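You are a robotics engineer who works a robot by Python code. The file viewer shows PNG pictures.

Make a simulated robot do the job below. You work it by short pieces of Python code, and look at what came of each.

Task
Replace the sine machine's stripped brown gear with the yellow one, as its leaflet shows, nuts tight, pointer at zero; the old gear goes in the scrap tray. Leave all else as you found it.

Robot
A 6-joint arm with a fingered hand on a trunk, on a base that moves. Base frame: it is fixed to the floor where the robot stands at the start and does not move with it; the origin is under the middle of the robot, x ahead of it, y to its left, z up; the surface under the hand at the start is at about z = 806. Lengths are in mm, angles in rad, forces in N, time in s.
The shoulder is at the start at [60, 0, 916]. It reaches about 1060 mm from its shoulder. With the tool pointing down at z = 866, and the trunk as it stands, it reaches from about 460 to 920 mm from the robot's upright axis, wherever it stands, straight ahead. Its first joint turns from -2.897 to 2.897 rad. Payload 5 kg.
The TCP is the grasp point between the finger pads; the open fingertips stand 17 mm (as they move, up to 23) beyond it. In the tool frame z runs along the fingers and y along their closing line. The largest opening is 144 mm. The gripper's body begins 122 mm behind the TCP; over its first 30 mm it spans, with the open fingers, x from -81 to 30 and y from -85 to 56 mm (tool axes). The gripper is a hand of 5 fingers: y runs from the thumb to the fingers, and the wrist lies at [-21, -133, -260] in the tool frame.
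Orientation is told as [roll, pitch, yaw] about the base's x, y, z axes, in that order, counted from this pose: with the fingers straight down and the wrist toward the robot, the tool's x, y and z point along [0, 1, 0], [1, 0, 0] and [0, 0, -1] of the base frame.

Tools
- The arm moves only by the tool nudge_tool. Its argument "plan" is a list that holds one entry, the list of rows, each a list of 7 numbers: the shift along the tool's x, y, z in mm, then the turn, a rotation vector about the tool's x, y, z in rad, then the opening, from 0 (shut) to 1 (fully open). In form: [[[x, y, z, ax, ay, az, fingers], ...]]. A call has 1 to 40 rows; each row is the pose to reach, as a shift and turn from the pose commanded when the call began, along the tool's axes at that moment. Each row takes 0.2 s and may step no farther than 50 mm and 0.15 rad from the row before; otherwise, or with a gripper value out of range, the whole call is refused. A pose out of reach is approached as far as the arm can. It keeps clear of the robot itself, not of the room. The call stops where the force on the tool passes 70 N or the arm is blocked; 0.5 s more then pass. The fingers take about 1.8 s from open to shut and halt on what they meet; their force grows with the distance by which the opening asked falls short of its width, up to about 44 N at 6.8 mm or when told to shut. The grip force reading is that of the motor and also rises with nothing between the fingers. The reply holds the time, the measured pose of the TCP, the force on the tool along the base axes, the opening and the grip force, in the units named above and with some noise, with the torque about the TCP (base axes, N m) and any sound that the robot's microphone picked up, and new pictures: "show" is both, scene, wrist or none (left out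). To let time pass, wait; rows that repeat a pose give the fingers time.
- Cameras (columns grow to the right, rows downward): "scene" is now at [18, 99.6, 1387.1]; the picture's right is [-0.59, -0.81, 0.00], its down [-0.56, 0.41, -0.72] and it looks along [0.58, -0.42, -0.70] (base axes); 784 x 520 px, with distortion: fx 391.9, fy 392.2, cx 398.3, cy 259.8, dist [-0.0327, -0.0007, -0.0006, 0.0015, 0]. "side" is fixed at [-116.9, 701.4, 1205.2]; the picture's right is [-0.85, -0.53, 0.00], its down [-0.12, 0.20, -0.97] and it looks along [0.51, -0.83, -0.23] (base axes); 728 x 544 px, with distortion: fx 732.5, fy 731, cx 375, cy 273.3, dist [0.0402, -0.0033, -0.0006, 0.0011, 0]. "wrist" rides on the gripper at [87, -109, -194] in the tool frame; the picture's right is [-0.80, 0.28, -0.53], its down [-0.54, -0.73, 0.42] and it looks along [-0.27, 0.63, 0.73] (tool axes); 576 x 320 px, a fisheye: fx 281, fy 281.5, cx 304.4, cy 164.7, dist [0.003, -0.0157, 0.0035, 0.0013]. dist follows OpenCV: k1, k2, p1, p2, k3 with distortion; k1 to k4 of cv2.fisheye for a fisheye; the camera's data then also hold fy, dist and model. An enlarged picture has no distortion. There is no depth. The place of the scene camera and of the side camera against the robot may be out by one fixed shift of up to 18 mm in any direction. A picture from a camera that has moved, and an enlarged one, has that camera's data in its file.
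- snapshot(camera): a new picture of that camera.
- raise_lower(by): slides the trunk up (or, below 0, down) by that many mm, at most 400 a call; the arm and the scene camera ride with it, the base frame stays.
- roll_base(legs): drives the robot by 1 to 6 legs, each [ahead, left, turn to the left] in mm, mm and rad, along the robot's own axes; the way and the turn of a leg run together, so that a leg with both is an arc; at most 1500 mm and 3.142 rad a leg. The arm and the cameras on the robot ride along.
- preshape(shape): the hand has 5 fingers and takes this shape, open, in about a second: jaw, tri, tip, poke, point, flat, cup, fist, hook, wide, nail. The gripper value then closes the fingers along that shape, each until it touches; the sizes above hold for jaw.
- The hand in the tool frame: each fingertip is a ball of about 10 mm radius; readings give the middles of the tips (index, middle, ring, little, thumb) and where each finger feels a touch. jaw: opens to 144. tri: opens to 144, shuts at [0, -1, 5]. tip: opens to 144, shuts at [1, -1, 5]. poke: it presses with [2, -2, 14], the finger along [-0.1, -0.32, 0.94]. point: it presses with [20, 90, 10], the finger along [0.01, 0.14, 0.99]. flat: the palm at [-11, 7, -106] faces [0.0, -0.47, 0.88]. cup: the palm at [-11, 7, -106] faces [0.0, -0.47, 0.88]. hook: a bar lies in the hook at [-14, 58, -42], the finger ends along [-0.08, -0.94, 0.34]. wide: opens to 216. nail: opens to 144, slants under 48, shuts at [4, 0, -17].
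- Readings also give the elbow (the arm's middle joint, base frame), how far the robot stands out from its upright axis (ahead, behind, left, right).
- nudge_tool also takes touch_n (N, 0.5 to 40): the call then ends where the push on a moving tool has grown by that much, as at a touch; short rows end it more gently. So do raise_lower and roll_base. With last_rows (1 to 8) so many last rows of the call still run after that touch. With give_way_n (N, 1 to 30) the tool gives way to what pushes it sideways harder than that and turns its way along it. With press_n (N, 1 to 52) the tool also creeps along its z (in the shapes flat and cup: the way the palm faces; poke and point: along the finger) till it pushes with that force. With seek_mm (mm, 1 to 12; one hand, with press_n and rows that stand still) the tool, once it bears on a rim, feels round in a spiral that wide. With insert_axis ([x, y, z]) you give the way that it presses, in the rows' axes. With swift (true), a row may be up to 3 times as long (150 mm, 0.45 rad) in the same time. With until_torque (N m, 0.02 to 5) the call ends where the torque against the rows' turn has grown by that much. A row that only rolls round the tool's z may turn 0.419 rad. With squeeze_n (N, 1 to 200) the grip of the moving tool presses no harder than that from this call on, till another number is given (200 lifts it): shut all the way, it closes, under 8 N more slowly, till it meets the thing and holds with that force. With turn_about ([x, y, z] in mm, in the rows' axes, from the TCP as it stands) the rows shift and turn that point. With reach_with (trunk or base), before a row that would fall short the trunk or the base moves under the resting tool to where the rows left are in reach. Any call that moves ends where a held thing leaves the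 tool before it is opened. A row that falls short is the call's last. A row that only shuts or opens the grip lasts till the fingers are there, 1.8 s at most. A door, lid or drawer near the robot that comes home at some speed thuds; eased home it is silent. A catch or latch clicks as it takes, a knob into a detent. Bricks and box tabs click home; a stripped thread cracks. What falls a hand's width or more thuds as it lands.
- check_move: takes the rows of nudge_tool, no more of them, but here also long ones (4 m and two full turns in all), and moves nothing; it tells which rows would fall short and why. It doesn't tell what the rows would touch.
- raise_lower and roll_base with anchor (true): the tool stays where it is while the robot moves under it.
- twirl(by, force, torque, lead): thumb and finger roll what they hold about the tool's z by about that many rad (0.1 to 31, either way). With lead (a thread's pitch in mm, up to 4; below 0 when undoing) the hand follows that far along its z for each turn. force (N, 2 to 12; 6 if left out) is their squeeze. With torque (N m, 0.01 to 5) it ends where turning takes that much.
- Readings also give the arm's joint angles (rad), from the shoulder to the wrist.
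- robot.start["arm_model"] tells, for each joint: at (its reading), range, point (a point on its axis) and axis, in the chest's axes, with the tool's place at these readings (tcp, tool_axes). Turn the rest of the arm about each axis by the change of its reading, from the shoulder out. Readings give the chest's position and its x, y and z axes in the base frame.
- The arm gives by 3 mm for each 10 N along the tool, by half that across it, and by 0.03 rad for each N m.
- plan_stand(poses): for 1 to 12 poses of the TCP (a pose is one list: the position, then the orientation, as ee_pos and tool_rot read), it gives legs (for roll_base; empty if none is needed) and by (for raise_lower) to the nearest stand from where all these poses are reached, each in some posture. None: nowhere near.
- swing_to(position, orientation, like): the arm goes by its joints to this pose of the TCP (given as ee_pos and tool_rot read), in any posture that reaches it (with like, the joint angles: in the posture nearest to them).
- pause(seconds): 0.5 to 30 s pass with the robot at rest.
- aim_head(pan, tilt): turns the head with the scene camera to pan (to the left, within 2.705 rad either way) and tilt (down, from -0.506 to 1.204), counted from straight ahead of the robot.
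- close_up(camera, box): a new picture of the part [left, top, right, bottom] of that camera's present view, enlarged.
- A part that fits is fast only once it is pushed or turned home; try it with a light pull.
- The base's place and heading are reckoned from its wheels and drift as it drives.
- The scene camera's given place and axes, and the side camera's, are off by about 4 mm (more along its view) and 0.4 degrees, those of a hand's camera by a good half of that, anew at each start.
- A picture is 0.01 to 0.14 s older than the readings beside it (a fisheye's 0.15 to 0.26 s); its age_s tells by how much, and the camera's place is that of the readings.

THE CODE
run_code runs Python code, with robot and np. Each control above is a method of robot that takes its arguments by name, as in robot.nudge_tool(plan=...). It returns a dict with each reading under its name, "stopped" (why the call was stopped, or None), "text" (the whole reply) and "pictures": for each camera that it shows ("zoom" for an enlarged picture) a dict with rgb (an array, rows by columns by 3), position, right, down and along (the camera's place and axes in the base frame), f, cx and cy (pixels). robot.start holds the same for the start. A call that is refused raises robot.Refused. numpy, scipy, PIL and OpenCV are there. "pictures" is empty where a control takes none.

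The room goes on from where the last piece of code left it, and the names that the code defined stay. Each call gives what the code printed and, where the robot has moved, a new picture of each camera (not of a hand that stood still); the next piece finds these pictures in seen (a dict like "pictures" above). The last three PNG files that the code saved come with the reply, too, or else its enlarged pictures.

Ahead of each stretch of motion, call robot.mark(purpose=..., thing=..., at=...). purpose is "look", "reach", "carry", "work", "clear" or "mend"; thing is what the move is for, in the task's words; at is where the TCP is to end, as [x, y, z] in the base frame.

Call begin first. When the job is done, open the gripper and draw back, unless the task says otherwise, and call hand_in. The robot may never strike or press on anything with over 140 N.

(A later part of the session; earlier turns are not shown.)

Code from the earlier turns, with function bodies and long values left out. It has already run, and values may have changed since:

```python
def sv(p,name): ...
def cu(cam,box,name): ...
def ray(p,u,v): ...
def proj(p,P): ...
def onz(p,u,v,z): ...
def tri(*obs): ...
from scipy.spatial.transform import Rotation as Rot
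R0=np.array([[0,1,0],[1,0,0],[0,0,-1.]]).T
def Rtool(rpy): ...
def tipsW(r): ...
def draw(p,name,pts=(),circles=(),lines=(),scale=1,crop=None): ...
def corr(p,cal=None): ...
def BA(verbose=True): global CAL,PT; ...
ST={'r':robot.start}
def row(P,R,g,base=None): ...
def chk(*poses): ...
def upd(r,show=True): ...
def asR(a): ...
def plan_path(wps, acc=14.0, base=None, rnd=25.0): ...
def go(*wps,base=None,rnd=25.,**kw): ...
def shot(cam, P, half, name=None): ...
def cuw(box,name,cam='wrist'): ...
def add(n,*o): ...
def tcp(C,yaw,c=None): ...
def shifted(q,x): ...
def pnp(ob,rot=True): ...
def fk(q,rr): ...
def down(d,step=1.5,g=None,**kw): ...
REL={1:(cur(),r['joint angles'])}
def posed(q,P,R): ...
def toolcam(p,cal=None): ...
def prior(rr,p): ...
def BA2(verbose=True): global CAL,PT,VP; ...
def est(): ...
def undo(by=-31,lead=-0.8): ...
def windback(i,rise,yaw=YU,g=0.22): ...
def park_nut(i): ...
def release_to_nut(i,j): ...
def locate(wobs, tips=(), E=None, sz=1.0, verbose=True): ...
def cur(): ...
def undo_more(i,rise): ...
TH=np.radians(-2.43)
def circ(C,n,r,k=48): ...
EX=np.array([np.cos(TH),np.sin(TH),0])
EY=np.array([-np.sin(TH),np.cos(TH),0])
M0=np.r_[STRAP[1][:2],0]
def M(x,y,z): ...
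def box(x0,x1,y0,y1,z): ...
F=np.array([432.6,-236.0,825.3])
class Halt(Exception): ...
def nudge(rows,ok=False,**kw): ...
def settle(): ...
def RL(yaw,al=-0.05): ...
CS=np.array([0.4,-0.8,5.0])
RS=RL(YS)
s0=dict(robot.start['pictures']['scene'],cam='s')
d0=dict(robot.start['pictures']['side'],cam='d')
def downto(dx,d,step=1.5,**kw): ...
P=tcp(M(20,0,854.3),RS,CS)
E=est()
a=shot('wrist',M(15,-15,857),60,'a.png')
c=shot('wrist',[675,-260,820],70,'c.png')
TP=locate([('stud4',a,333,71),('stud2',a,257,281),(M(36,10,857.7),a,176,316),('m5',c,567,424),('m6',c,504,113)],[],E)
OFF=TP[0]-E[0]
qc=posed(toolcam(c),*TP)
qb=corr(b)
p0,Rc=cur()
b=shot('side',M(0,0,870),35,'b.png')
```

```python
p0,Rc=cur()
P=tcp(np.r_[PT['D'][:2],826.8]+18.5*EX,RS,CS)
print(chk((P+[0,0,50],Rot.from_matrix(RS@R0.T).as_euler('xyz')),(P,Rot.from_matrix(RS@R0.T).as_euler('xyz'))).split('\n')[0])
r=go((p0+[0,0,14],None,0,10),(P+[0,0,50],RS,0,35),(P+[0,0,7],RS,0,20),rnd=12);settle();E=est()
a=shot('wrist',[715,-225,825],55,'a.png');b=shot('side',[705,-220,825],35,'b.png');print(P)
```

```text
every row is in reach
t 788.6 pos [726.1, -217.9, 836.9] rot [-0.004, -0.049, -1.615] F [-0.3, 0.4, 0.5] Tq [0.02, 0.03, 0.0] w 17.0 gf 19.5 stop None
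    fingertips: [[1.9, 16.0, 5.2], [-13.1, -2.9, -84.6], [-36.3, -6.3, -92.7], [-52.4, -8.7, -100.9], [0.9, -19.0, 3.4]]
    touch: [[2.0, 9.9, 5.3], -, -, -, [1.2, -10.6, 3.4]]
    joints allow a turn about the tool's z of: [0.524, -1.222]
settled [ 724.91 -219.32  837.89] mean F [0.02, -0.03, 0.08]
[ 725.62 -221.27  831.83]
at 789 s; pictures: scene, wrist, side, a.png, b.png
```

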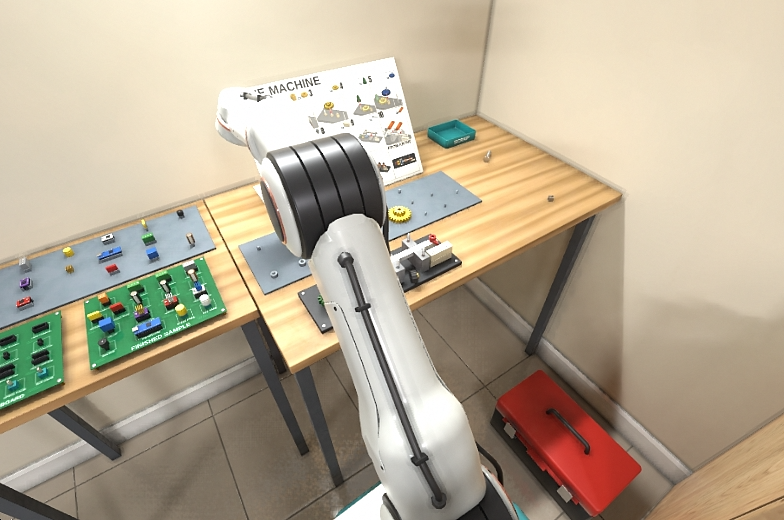

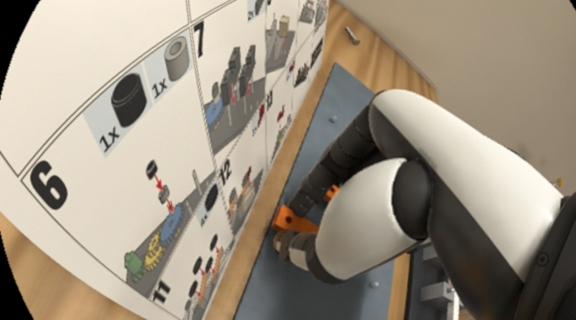

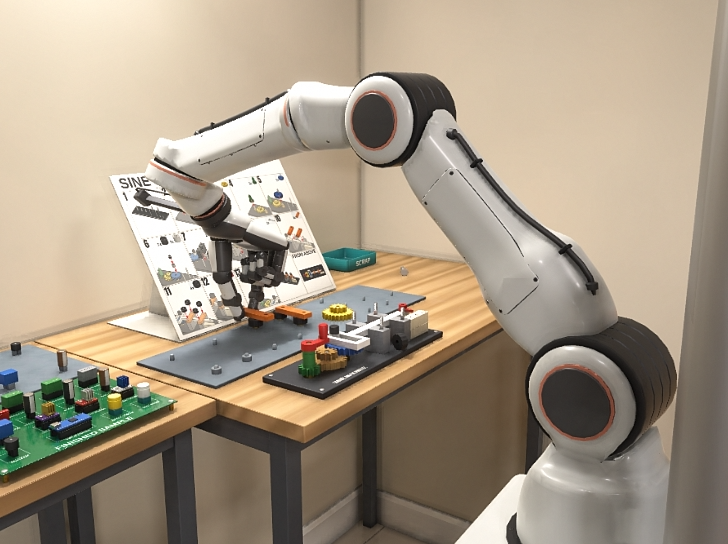

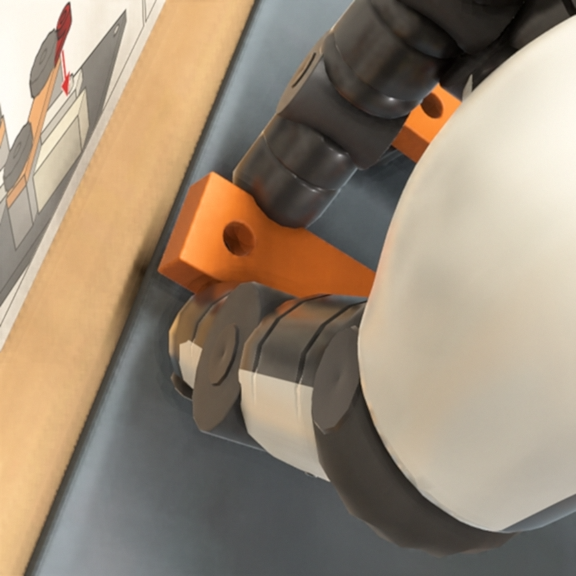

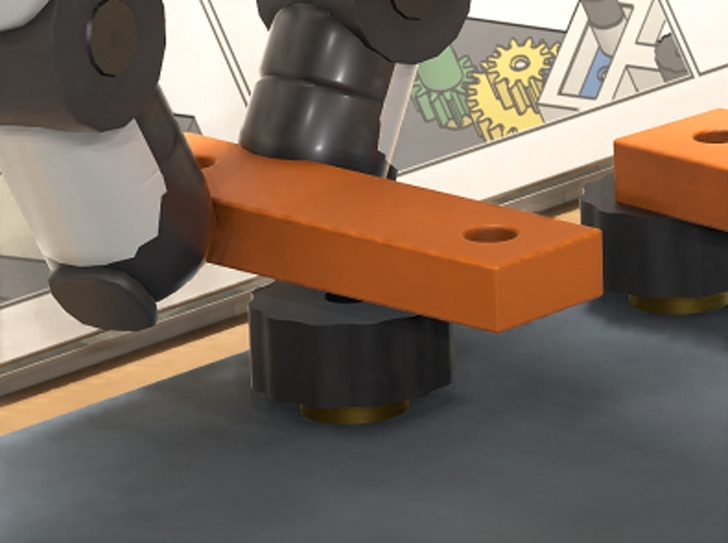

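```python
r=downto([0.3,-1.3],10,touch_n=2);print(cur()[0])
b=shot('side',[705,-220,825],35,'b.png')
```

```text
t 791.0 pos [725.8, -220.5, 832.2] rot [-0.004, -0.049, -1.615] F [0.3, -0.1, 2.6] Tq [0.0, 0.05, -0.03] w 16.9 gf 20.2 stop stopped in row 7: the force on the tool changed by as much as was asked; the commanded pose now lies on the row's line, as far along as the tool got
    fingertips: [[1.9, 16.0, 5.2], [-13.1, -2.9, -84.6], [-36.3, -6.3, -92.7], [-52.4, -8.7, -100.9], [0.9, -19.0, 3.4]]
    touch: [[1.7, 9.3, 5.5], -, -, -, [0.9, -11.0, 4.3]]
    joints allow a turn about the tool's z of: [0.698, -1.222]
    stopped in row 7: the force on the tool changed by as much as was asked; the commanded pose now lies on the row's line, as far along as the tool got
[ 725.48 -221.31  832.82]
at 791 s; pictures: scene, wrist, side, b.png
```

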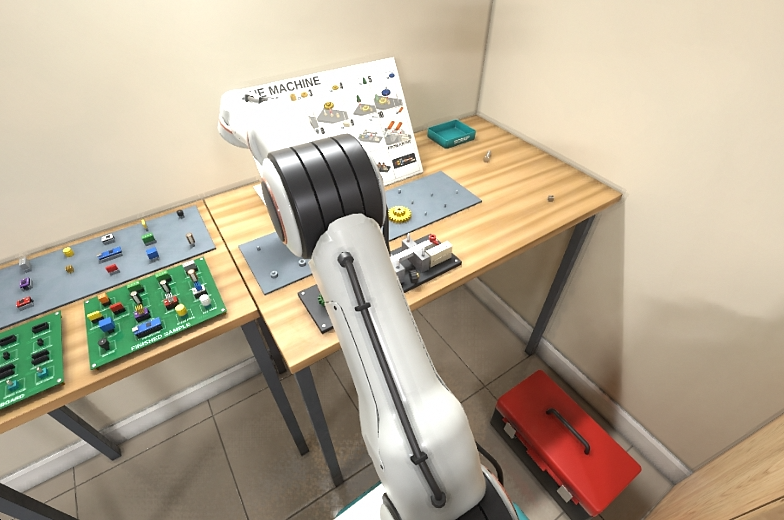

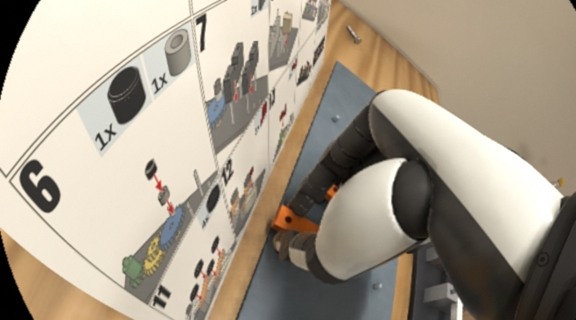

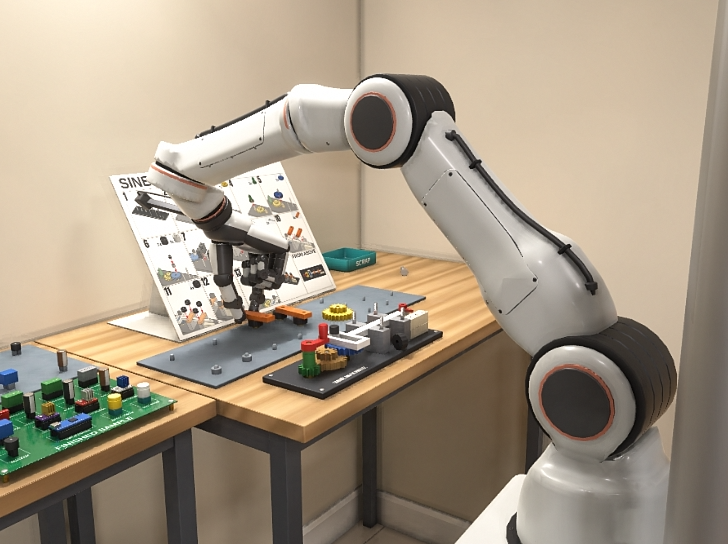

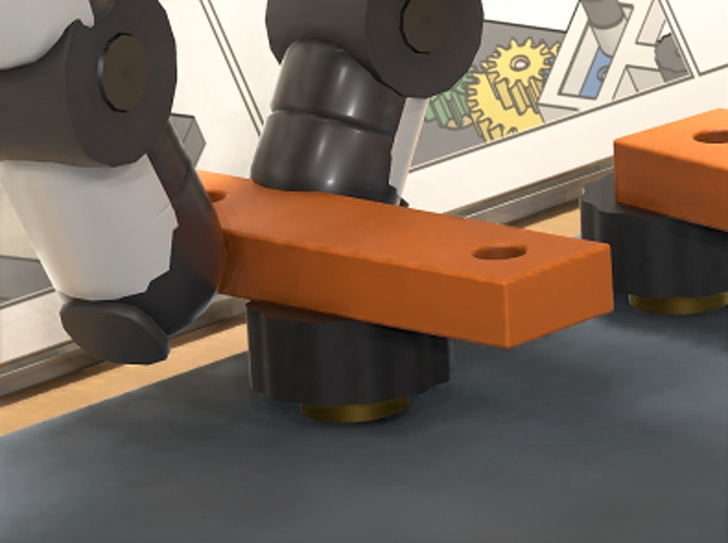

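```python
def rpy(R): return Rot.from_matrix(R@R0.T).as_euler('xyz')
p0,Rc=cur();REL['s1']=(p0,Rc)
RY=RL(TH)
P=tcp(M(0,25,843.6),RY,CS);print(P)
print(chk((p0+[0,0,55],rpy(Rc)),(P+[0,0,70],rpy(RY)),(P,rpy(RY))).split('\n')[0])
robot.mark(purpose='clear',thing='left strap',at=(p0+[0,0,30]).tolist())
nudge([row(p0,Rc,0.21,(p0,Rc))])
robot.mark(purpose='reach',thing='yoke',at=P.tolist())
go((p0+[-5,0,60],None,0.21,20),(P+[0,0,65],RY,0.17,42),(P+[0,0,28],RY,0.16,12),rnd=20);settle();E=est()
a=shot('wrist',M(0,35,848),60,'a.png');b=shot('side',[680,-245,825],45,'b.png')
print(proj(posed(toolcam(a),E[0]+OFF,E[1]),[PT['stud2'],PT['cap'],PT['yokeFL'],PT['blue']]))
c=shot('scene',M(0,35,848),60,'c.png')
print(ST['r']['joint angles'])
```

```text
[ 478.23 -194.82  848.63]
every row is in reach
t 792.5 pos [725.8, -220.4, 831.8] rot [-0.003, -0.049, -1.615] F [-1.4, 1.2, -0.1] Tq [0.02, 0.02, 0.01] w 32.7 gf 0.0 stop None
    mean force: [-0.02, -0.17, 0.42]
    fingertips: [[0.5, 26.2, 6.2], [-12.1, -5.2, -68.3], [-35.0, -10.3, -79.3], [-51.8, -11.7, -89.4], [-0.3, -27.3, 3.8]]
    joints allow a turn about the tool's z of: [0.698, -1.222]
t 797.1 pos [477.5, -197.6, 874.8] rot [-0.003, -0.054, -0.043] F [0.9, -0.4, 0.5] Tq [0.01, 0.04, 0.0] w 24.1 gf 0.1 stop None
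    fingertips: [[1.3, 22.0, 6.3], [-12.0, -5.2, -66.6], [-34.6, -10.2, -78.4], [-52.7, -12.1, -86.9], [-0.2, -22.2, 3.9]]
    joints allow a turn about the tool's z of: [0.175, -1.571]
settled [ 477.88 -197.21  876.29] mean F [0.05, 0.3, -0.07]
[[501.59 204.67]
 [256.48 108.05]
 [ 53.8  303.46]
 [183.38 211.08]]
[0.663, -0.237, 0.0, 2.251, 0.483, 0.74, -1.264]
at 798 s; pictures: scene, wrist, side, a.png, b.png, c.png
```

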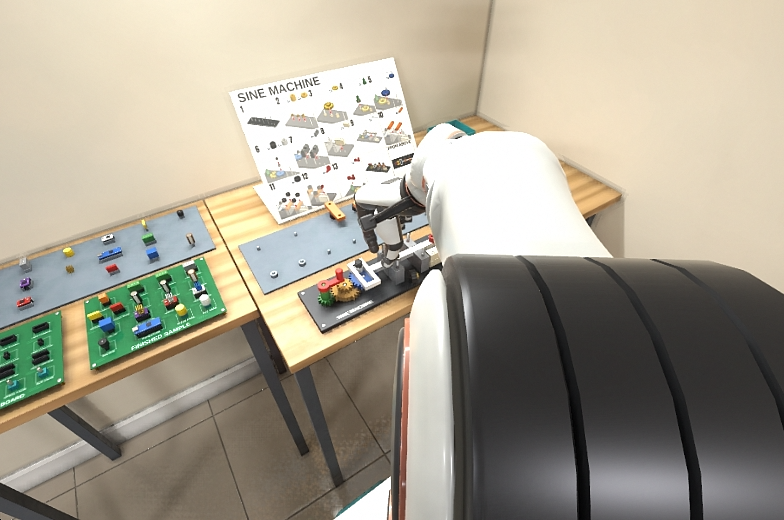

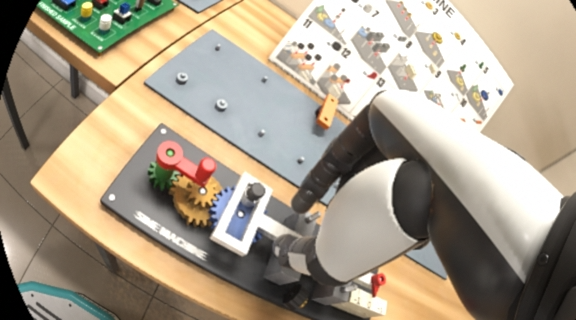

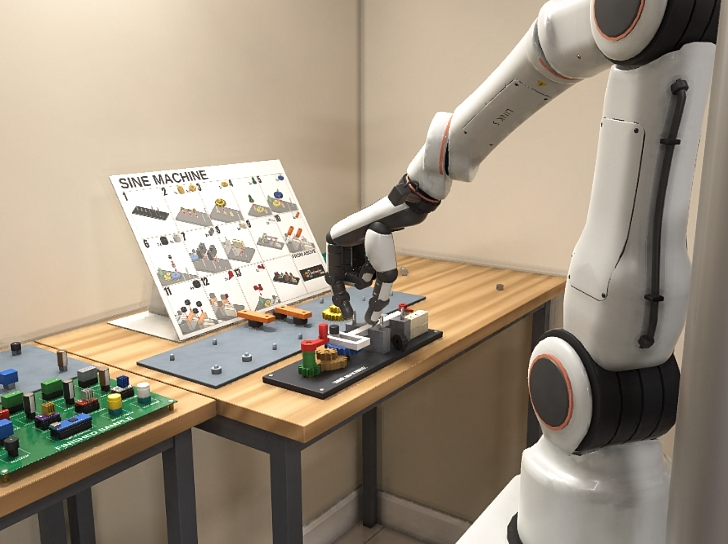

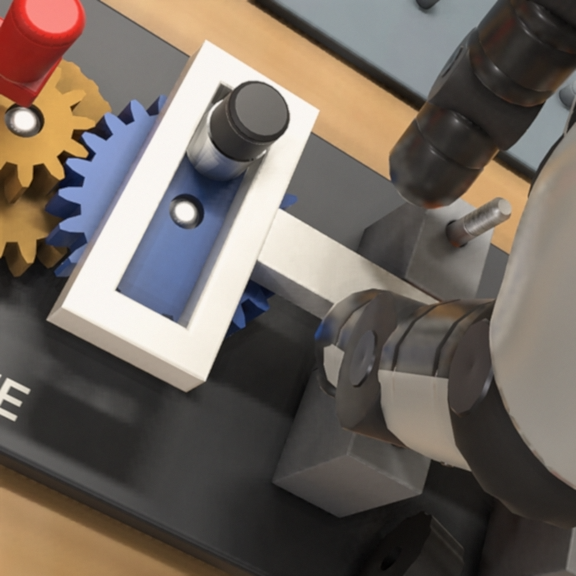

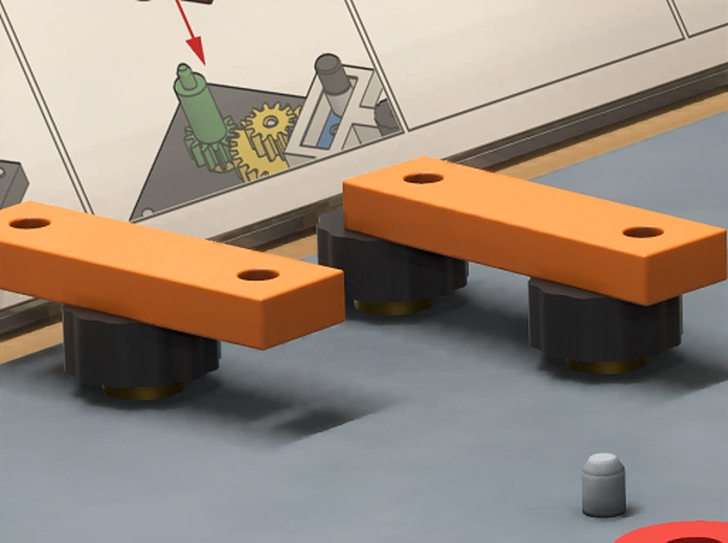

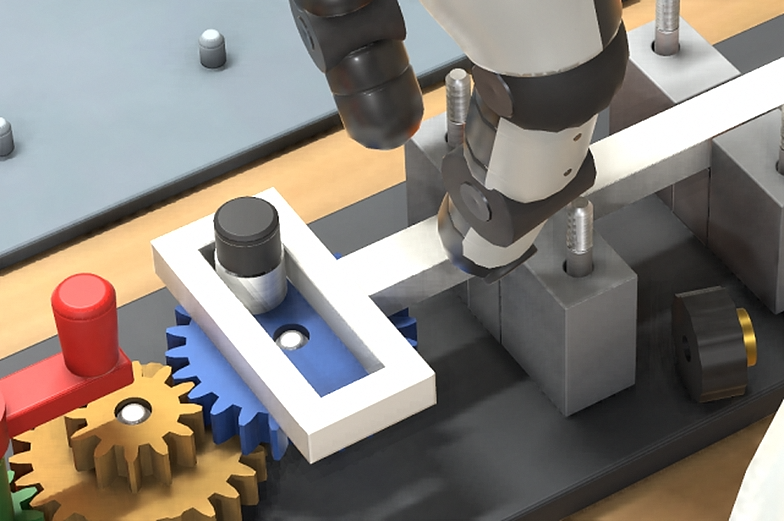

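```python
TP=locate([('stud2',a,505,207),('cap',a,259,110),('blue',a,186,212)],[],E);print(TP[0]);OFF=TP[0]-E[0]
qa=posed(toolcam(a),*TP)
def Mi(P): P=np.array(P);return np.array([(P-M0)@EX,(P-M0)@EY,P[2]])
print('frame',[Mi(onz(qa,*uv,848.3)) for uv in [(207,41),(319,109),(205,380),(61,308),(118,290),(187,327),(219,83)]],'stem',[Mi(onz(qa,*uv,848.3)) for uv in [(279,209),(257,259)]])
print('brown',Mi(tri((qa,22,120),(corr(c),133,412))[0]),'blue',Mi(tri((qa,186,212),(corr(c),291,339))[0]),'cap',Mi(tri((qa,259,110),(corr(c),246,217))[0]))
qb=corr(b);print('s1 holes',onz(qb,30,223,830.9),onz(qb,258,274,830.9))
r=go((P+[0,0,16],RY,0.16,7),(P,RY,0.16,6),base=TP,rnd=3);settle();E=est()
a=shot('wrist',M(0,35,848),50,'a.png');b=shot('side',M(0,25,848),35,'b.png');c=shot('scene',M(0,25,848),40,'c.png')
print(proj(posed(toolcam(a),E[0]+OFF,E[1]),[PT['stud2'],PT['cap'],PT['blue']]))
```

```text
shift [-0.04  0.42 -0.07] [-0.11  0.13  0.26] res [-0.19 -0.36  0.19 -0.23 -0.05  0.58]
[ 478.32 -196.65  875.65]
frame [array([ 35.39,  77.65, 848.3 ]), array([ 35.99,  45.68, 848.3 ]), array([-35.74,  45.17, 848.3 ]), array([-36.49,  77.6 , 848.3 ]), array([-27.96,  69.31, 848.3 ]), array([-27.87,  53.15, 848.3 ]), array([ 27.07,  70.5 , 848.3 ])] stem [array([  6.51,  45.02, 848.3 ]), array([ -6.94,  45.14, 848.3 ])]
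brown [ -0.35 102.87 837.26] blue [  0.7   61.54 836.29] cap [ 16.85  62.35 862.62]
s1 holes [ 732.18 -220.95  830.9 ] [ 680.87 -218.98  830.9 ]
t 798.9 pos [479.6, -193.9, 848.8] rot [0.001, -0.046, -0.044] F [-0.2, 0.3, -0.4] Tq [-0.04, -0.01, 0.0] w 24.1 gf 0.1 stop None
    fingertips: [[1.3, 22.0, 6.3], [-12.0, -5.2, -66.6], [-34.6, -10.2, -78.4], [-52.7, -12.1, -86.9], [-0.2, -22.2, 3.9]]
    joints allow a turn about the tool's z of: [0.175, -1.571]
settled [ 478.22 -193.6   848.25] mean F [-0.23, 0.0, -0.16]
[[537.44 219.2 ]
 [238.9   96.71]
 [146.81 225.49]]
at 799 s; pictures: scene, wrist, side, a.png, b.png, c.png
```

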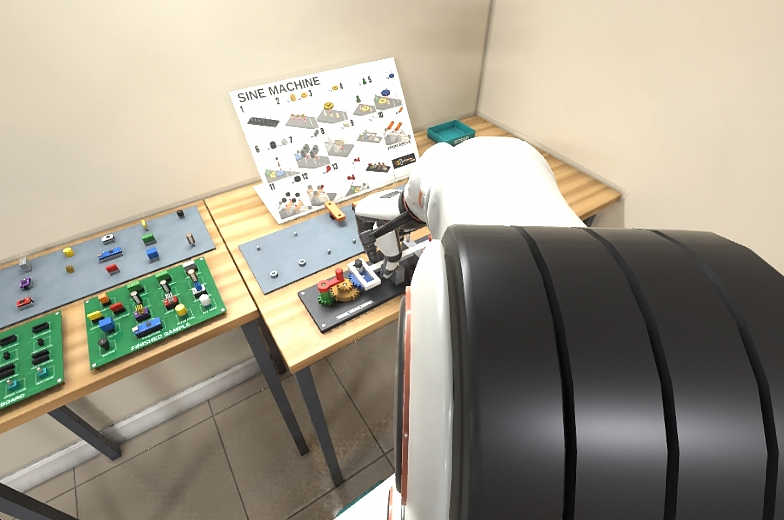

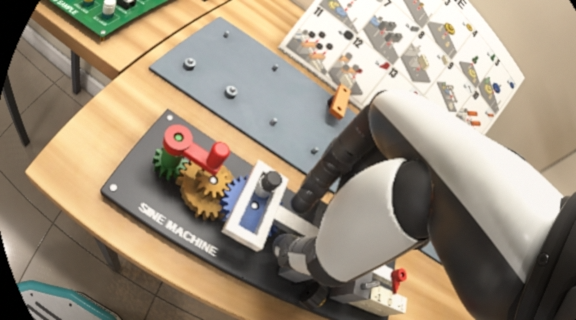

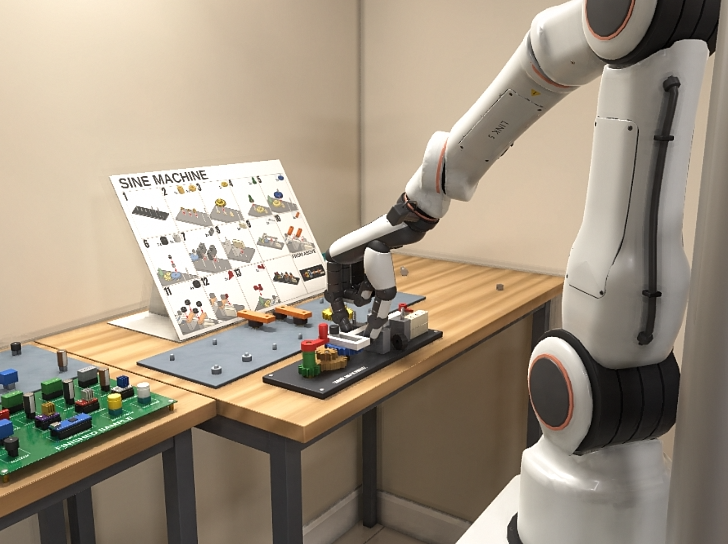

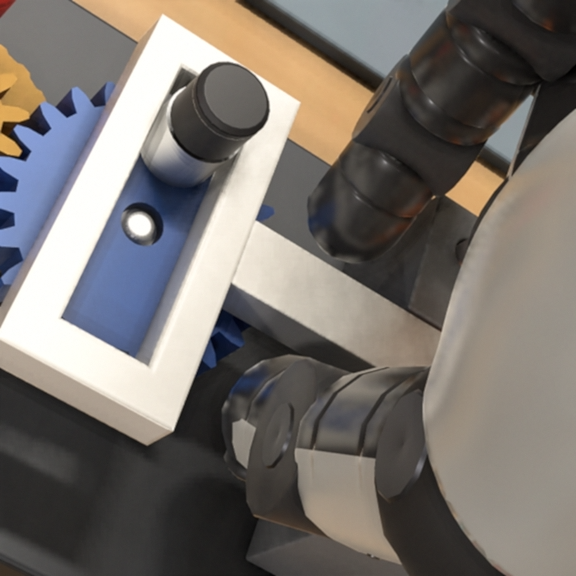

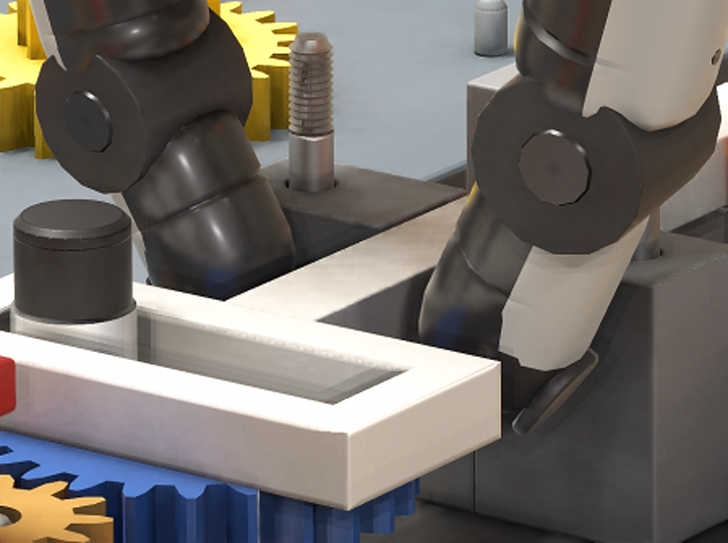

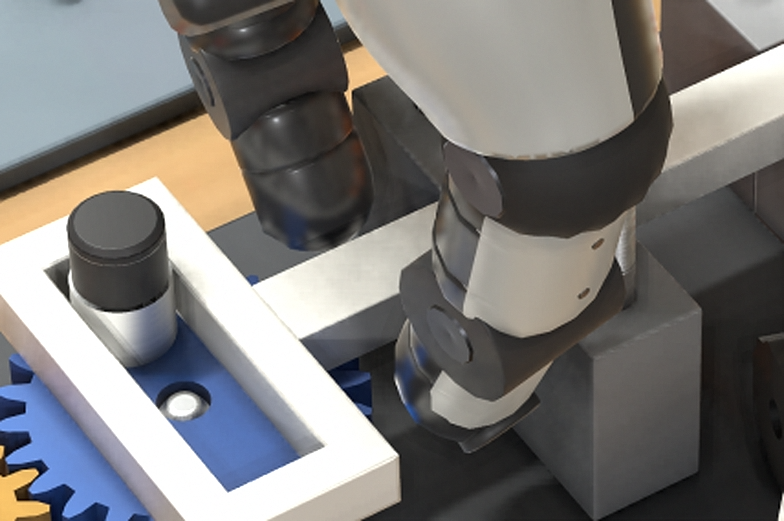

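```python
p0,Rc=cur();GR={'yoke':(p0,Rc)}
r=nudge([row(p0,Rc,0.0,(p0,Rc))],squeeze_n=35)
robot.mark(purpose='carry',thing='yoke',at=[697,-247,842])
r=go((cur()[0]+[0,0,14],None,0,3));settle()
b=shot('side',M(0,-10,855),70,'b.png');a=shot('wrist',M(0,45,858),50,'a.png')
```

```text
t 801.6 pos [479.8, -194.4, 848.4] rot [0.002, -0.045, -0.044] F [-1.6, 0.7, 0.2] Tq [-0.05, 0.0, -0.03] w 8.9 gf 35.0 stop None
    mean force: [-0.93, 0.03, 0.1]
    fingertips: [[1.4, 14.2, 5.8], [-12.0, -3.8, -84.2], [-36.3, -7.4, -91.6], [-51.5, -8.5, -100.6], [0.0, -13.4, 4.6]]
    touch: [[1.0, 7.3, 4.9], -, -, -, [0.1, -6.8, 3.3]]
    joints allow a turn about the tool's z of: [0.175, -1.571]
t 802.9 pos [479.1, -194.4, 862.4] rot [-0.001, -0.046, -0.043] F [0.1, -0.2, -0.3] Tq [0.06, -0.02, 0.02] w 8.9 gf 35.3 stop None
    fingertips: [[1.4, 14.2, 5.8], [-12.2, -2.8, -82.8], [-35.3, -6.9, -92.6], [-51.5, -8.5, -100.6], [0.0, -13.4, 4.6]]
    touch: [[1.1, 7.8, 4.8], -, -, -, [-0.2, -6.5, 4.1]]
    joints allow a turn about the tool's z of: [0.175, -1.571]
settled [ 478.73 -194.45  862.47] mean F [0.06, -0.26, -0.67]
at 803 s; pictures: scene, wrist, side, b.png, a.png
```

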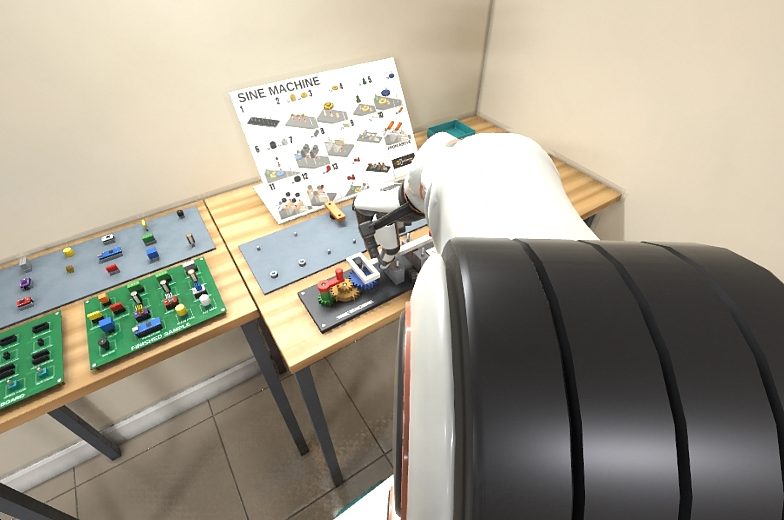

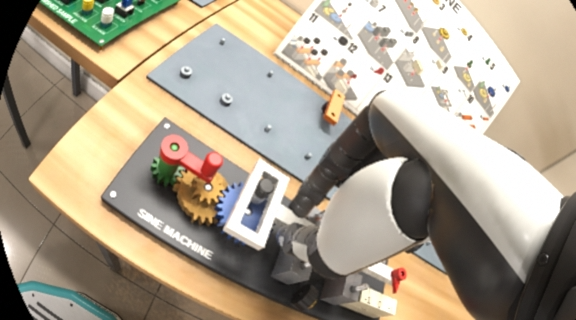

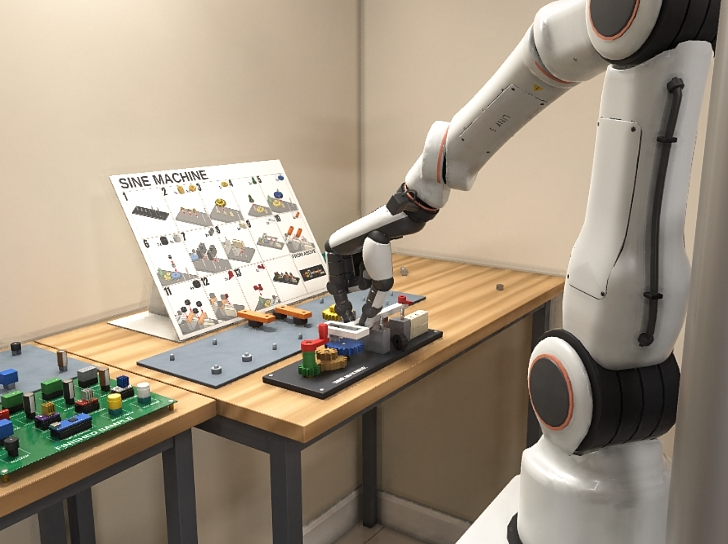

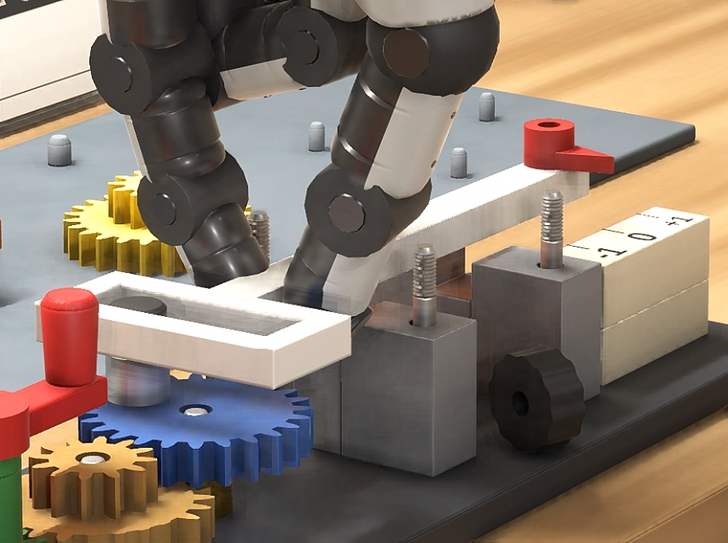

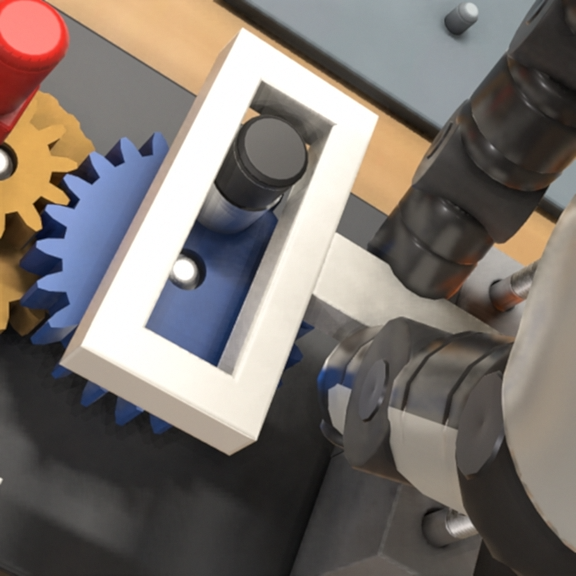

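```python
p0,Rc=cur()
RY2=RL(-0.10)
P=tcp([697,-247.5,836.3],RY2,CS)
r=go((p0+[0,0,18],None,0,4),(p0+[0,0,42],None,0,10),(P+[0,0,55],RY2,0,25),(P+[0,0,8],RY2,0,12),rnd=12);settle();E=est()
a=shot('wrist',[697,-235,838],60,'a.png');b=shot('side',[695,-270,835],60,'b.png');print(P)
```

```text
t 808.6 pos [697.1, -248.6, 849.0] rot [0.005, -0.052, -0.1] F [-0.4, -0.4, -0.2] Tq [0.03, -0.03, 0.02] w 8.9 gf 35.2 stop None
    fingertips: [[1.4, 14.2, 5.8], [-12.2, -2.8, -82.8], [-35.3, -6.9, -92.6], [-51.5, -8.5, -100.6], [0.0, -13.4, 4.6]]
    touch: [[1.2, 7.9, 4.7], -, -, -, [-0.4, -6.0, 3.7]]
    joints allow a turn about the tool's z of: [0.175, -1.571]
settled [ 697.35 -248.54  850.  ] mean F [-0.16, -0.2, -0.27]
[ 697.51 -247.95  841.33]
at 809 s; pictures: scene, wrist, side, a.png, b.png
```

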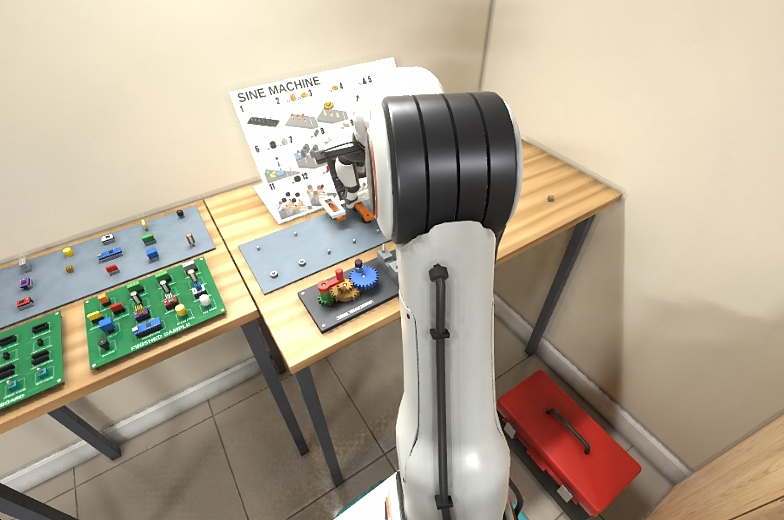

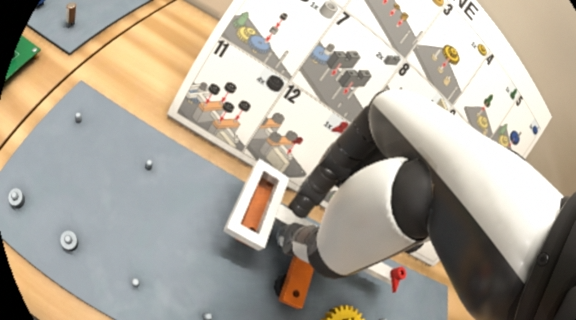

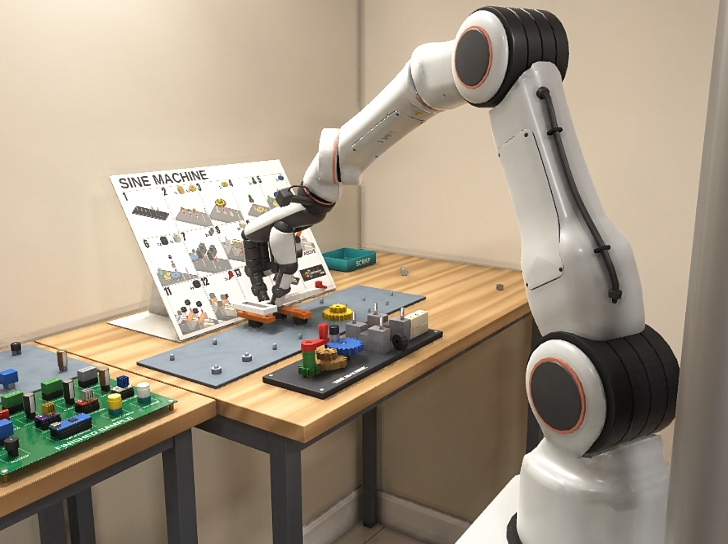

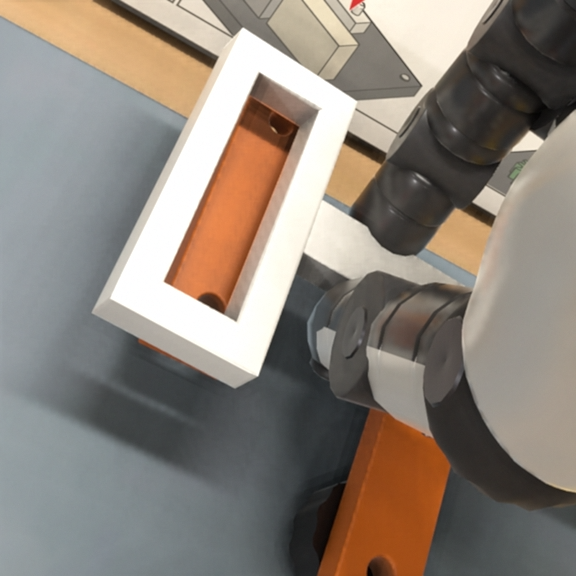

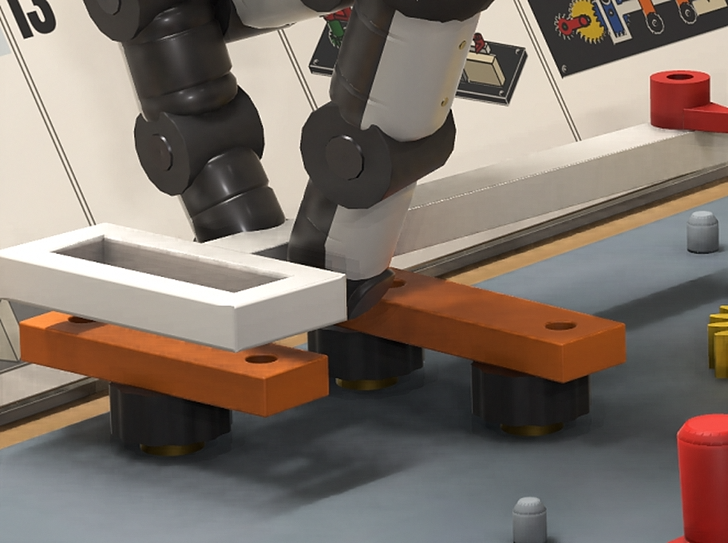

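```python
r=downto([0.3,0.8],12,touch_n=1.5);print(cur()[0])
b=shot('side',[695,-270,835],60,'b.png')
```

```text
t 811.2 pos [697.6, -247.4, 841.0] rot [0.004, -0.053, -0.1] F [-0.4, -0.3, 0.4] Tq [0.01, 0.02, 0.02] w 8.8 gf 34.9 stop stopped in row 8: the force on the tool changed by as much as was asked; the commanded pose now lies on the row's line, as far along as the tool got
    fingertips: [[2.7, 14.1, 4.9], [-12.2, -2.8, -82.8], [-35.2, -6.4, -92.8], [-51.5, -8.5, -100.6], [0.0, -13.4, 4.6]]
    touch: [[0.9, 7.9, 4.4], -, -, -, [0.0, -5.5, 3.7]]
    joints allow a turn about the tool's z of: [0.175, -1.571]
    stopped in row 8: the force on the tool changed by as much as was asked; the commanded pose now lies on the row's line, as far along as the tool got
[ 698.02 -248.16  841.06]
at 811 s; pictures: scene, wrist, side, b.png
```

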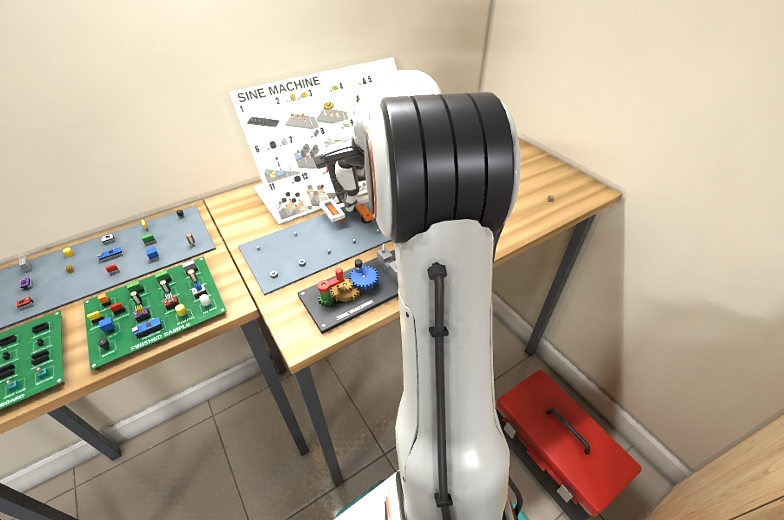

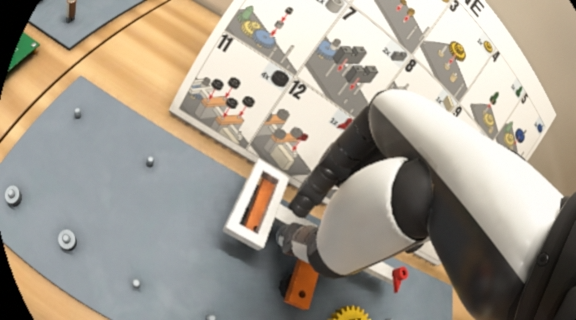

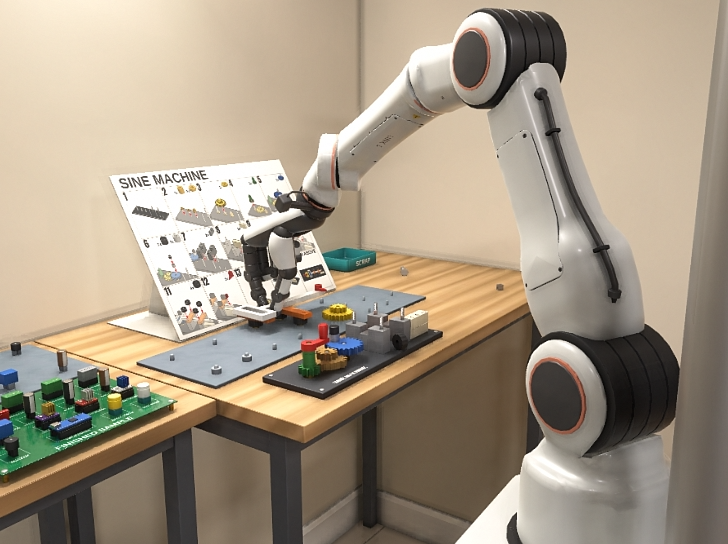

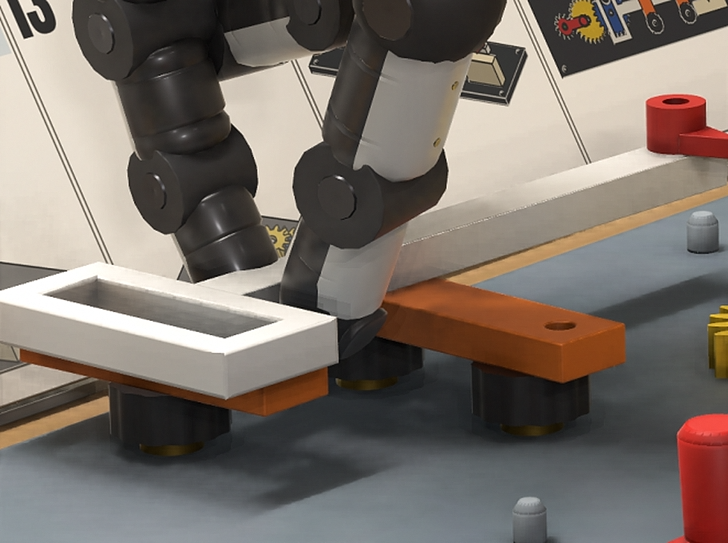

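```python
p0,Rc=cur();REL['yoke']=(p0,Rc)
RF=RL(-0.26)
KN=np.array([430.5,-241.1,826.2])
P=tcp(KN,RF,CS);print(P)
print(chk((p0+[0,0,55],rpy(Rc)),(P+[0,0,75],rpy(RF)),(P,rpy(RF))).split('\n')[0])
```

```text
[ 430.93 -241.63  831.23]
every row is in reach
at 811 s; pictures: scene, wrist, side
```

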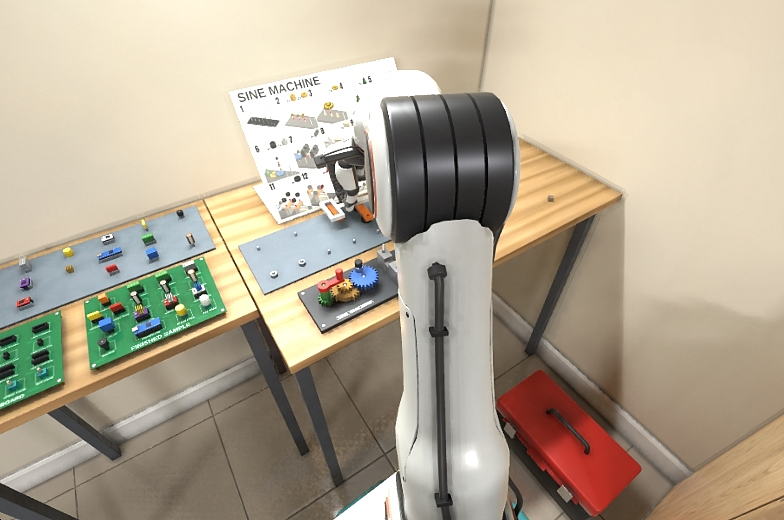

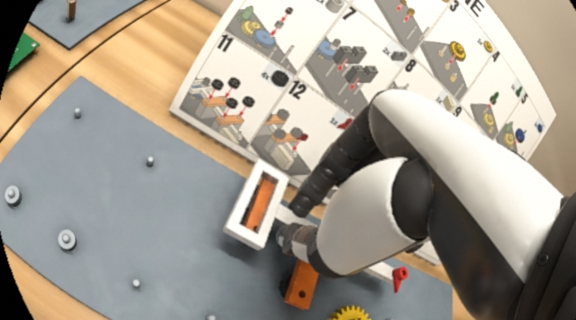

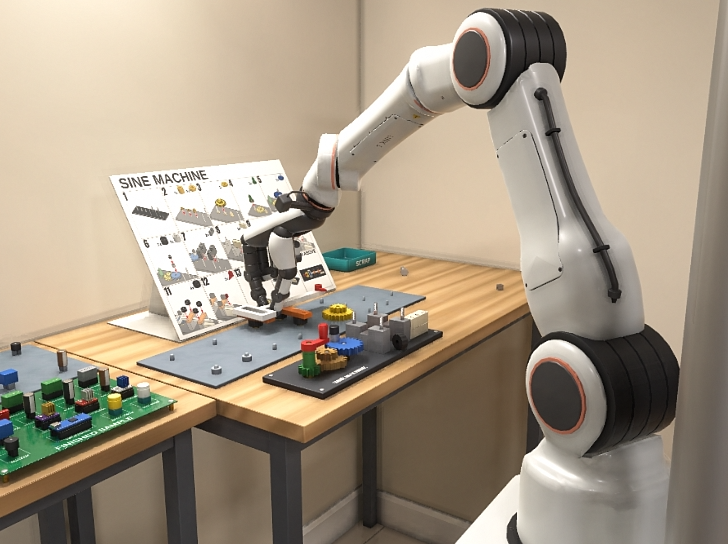

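```python
robot.mark(purpose='clear',thing='yoke',at=(p0+[0,0,30]).tolist())
nudge([row(p0,Rc,0.17,(p0,Rc))])
robot.mark(purpose='mend',thing='fallen nut: pick it up',at=P.tolist())
go((p0+[0,0,62],None,0.17,18),(P+[0,0,75],RF,0.23,42),(P+[0,0,30],RF,0.23,12),rnd=20);settle();E=est()
a=shot('wrist',KN+[8,8,10],55,'a.png');b=shot('side',KN+[0,0,20],45,'b.png')
print(proj(posed(toolcam(a),E[0]+OFF,E[1]),[PT['stud1'],PT['stud2'],M(-36,10,849.7),M(-36,10,812.4),F]))
c=shot('side',[695,-270,835],60,'c.png')
```

```text
t 812.7 pos [697.7, -247.3, 840.7] rot [0.004, -0.053, -0.1] F [0.6, 0.4, 0.0] Tq [0.0, -0.02, -0.01] w 26.8 gf 0.0 stop None
    mean force: [0.05, -0.24, 0.43]
    fingertips: [[0.1, 22.6, 5.6], [-11.8, -5.0, -70.3], [-35.6, -10.3, -80.6], [-51.4, -11.1, -90.7], [0.2, -24.0, 3.9]]
    joints allow a turn about the tool's z of: [0.175, -1.571]
t 817.0 pos [431.9, -239.8, 862.9] rot [0.0, -0.045, -0.256] F [-0.1, 1.1, -0.3] Tq [0.02, 0.02, 0.01] w 33.6 gf 0.1 stop None
    fingertips: [[0.9, 26.0, 6.0], [-12.4, -4.2, -67.5], [-34.4, -9.5, -77.6], [-50.6, -11.8, -88.4], [0.1, -28.0, 3.7]]
    joints allow a turn about the tool's z of: [0.0, -1.745]
settled [ 431.06 -239.81  862.59] mean F [-0.09, 0.0, -0.19]
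[[327.77 132.02]
 [360.64 -79.76]
 [225.56 199.33]
 [149.69 261.75]
 [292.17 315.27]]
at 818 s; pictures: scene, wrist, side, a.png, b.png, c.png
```

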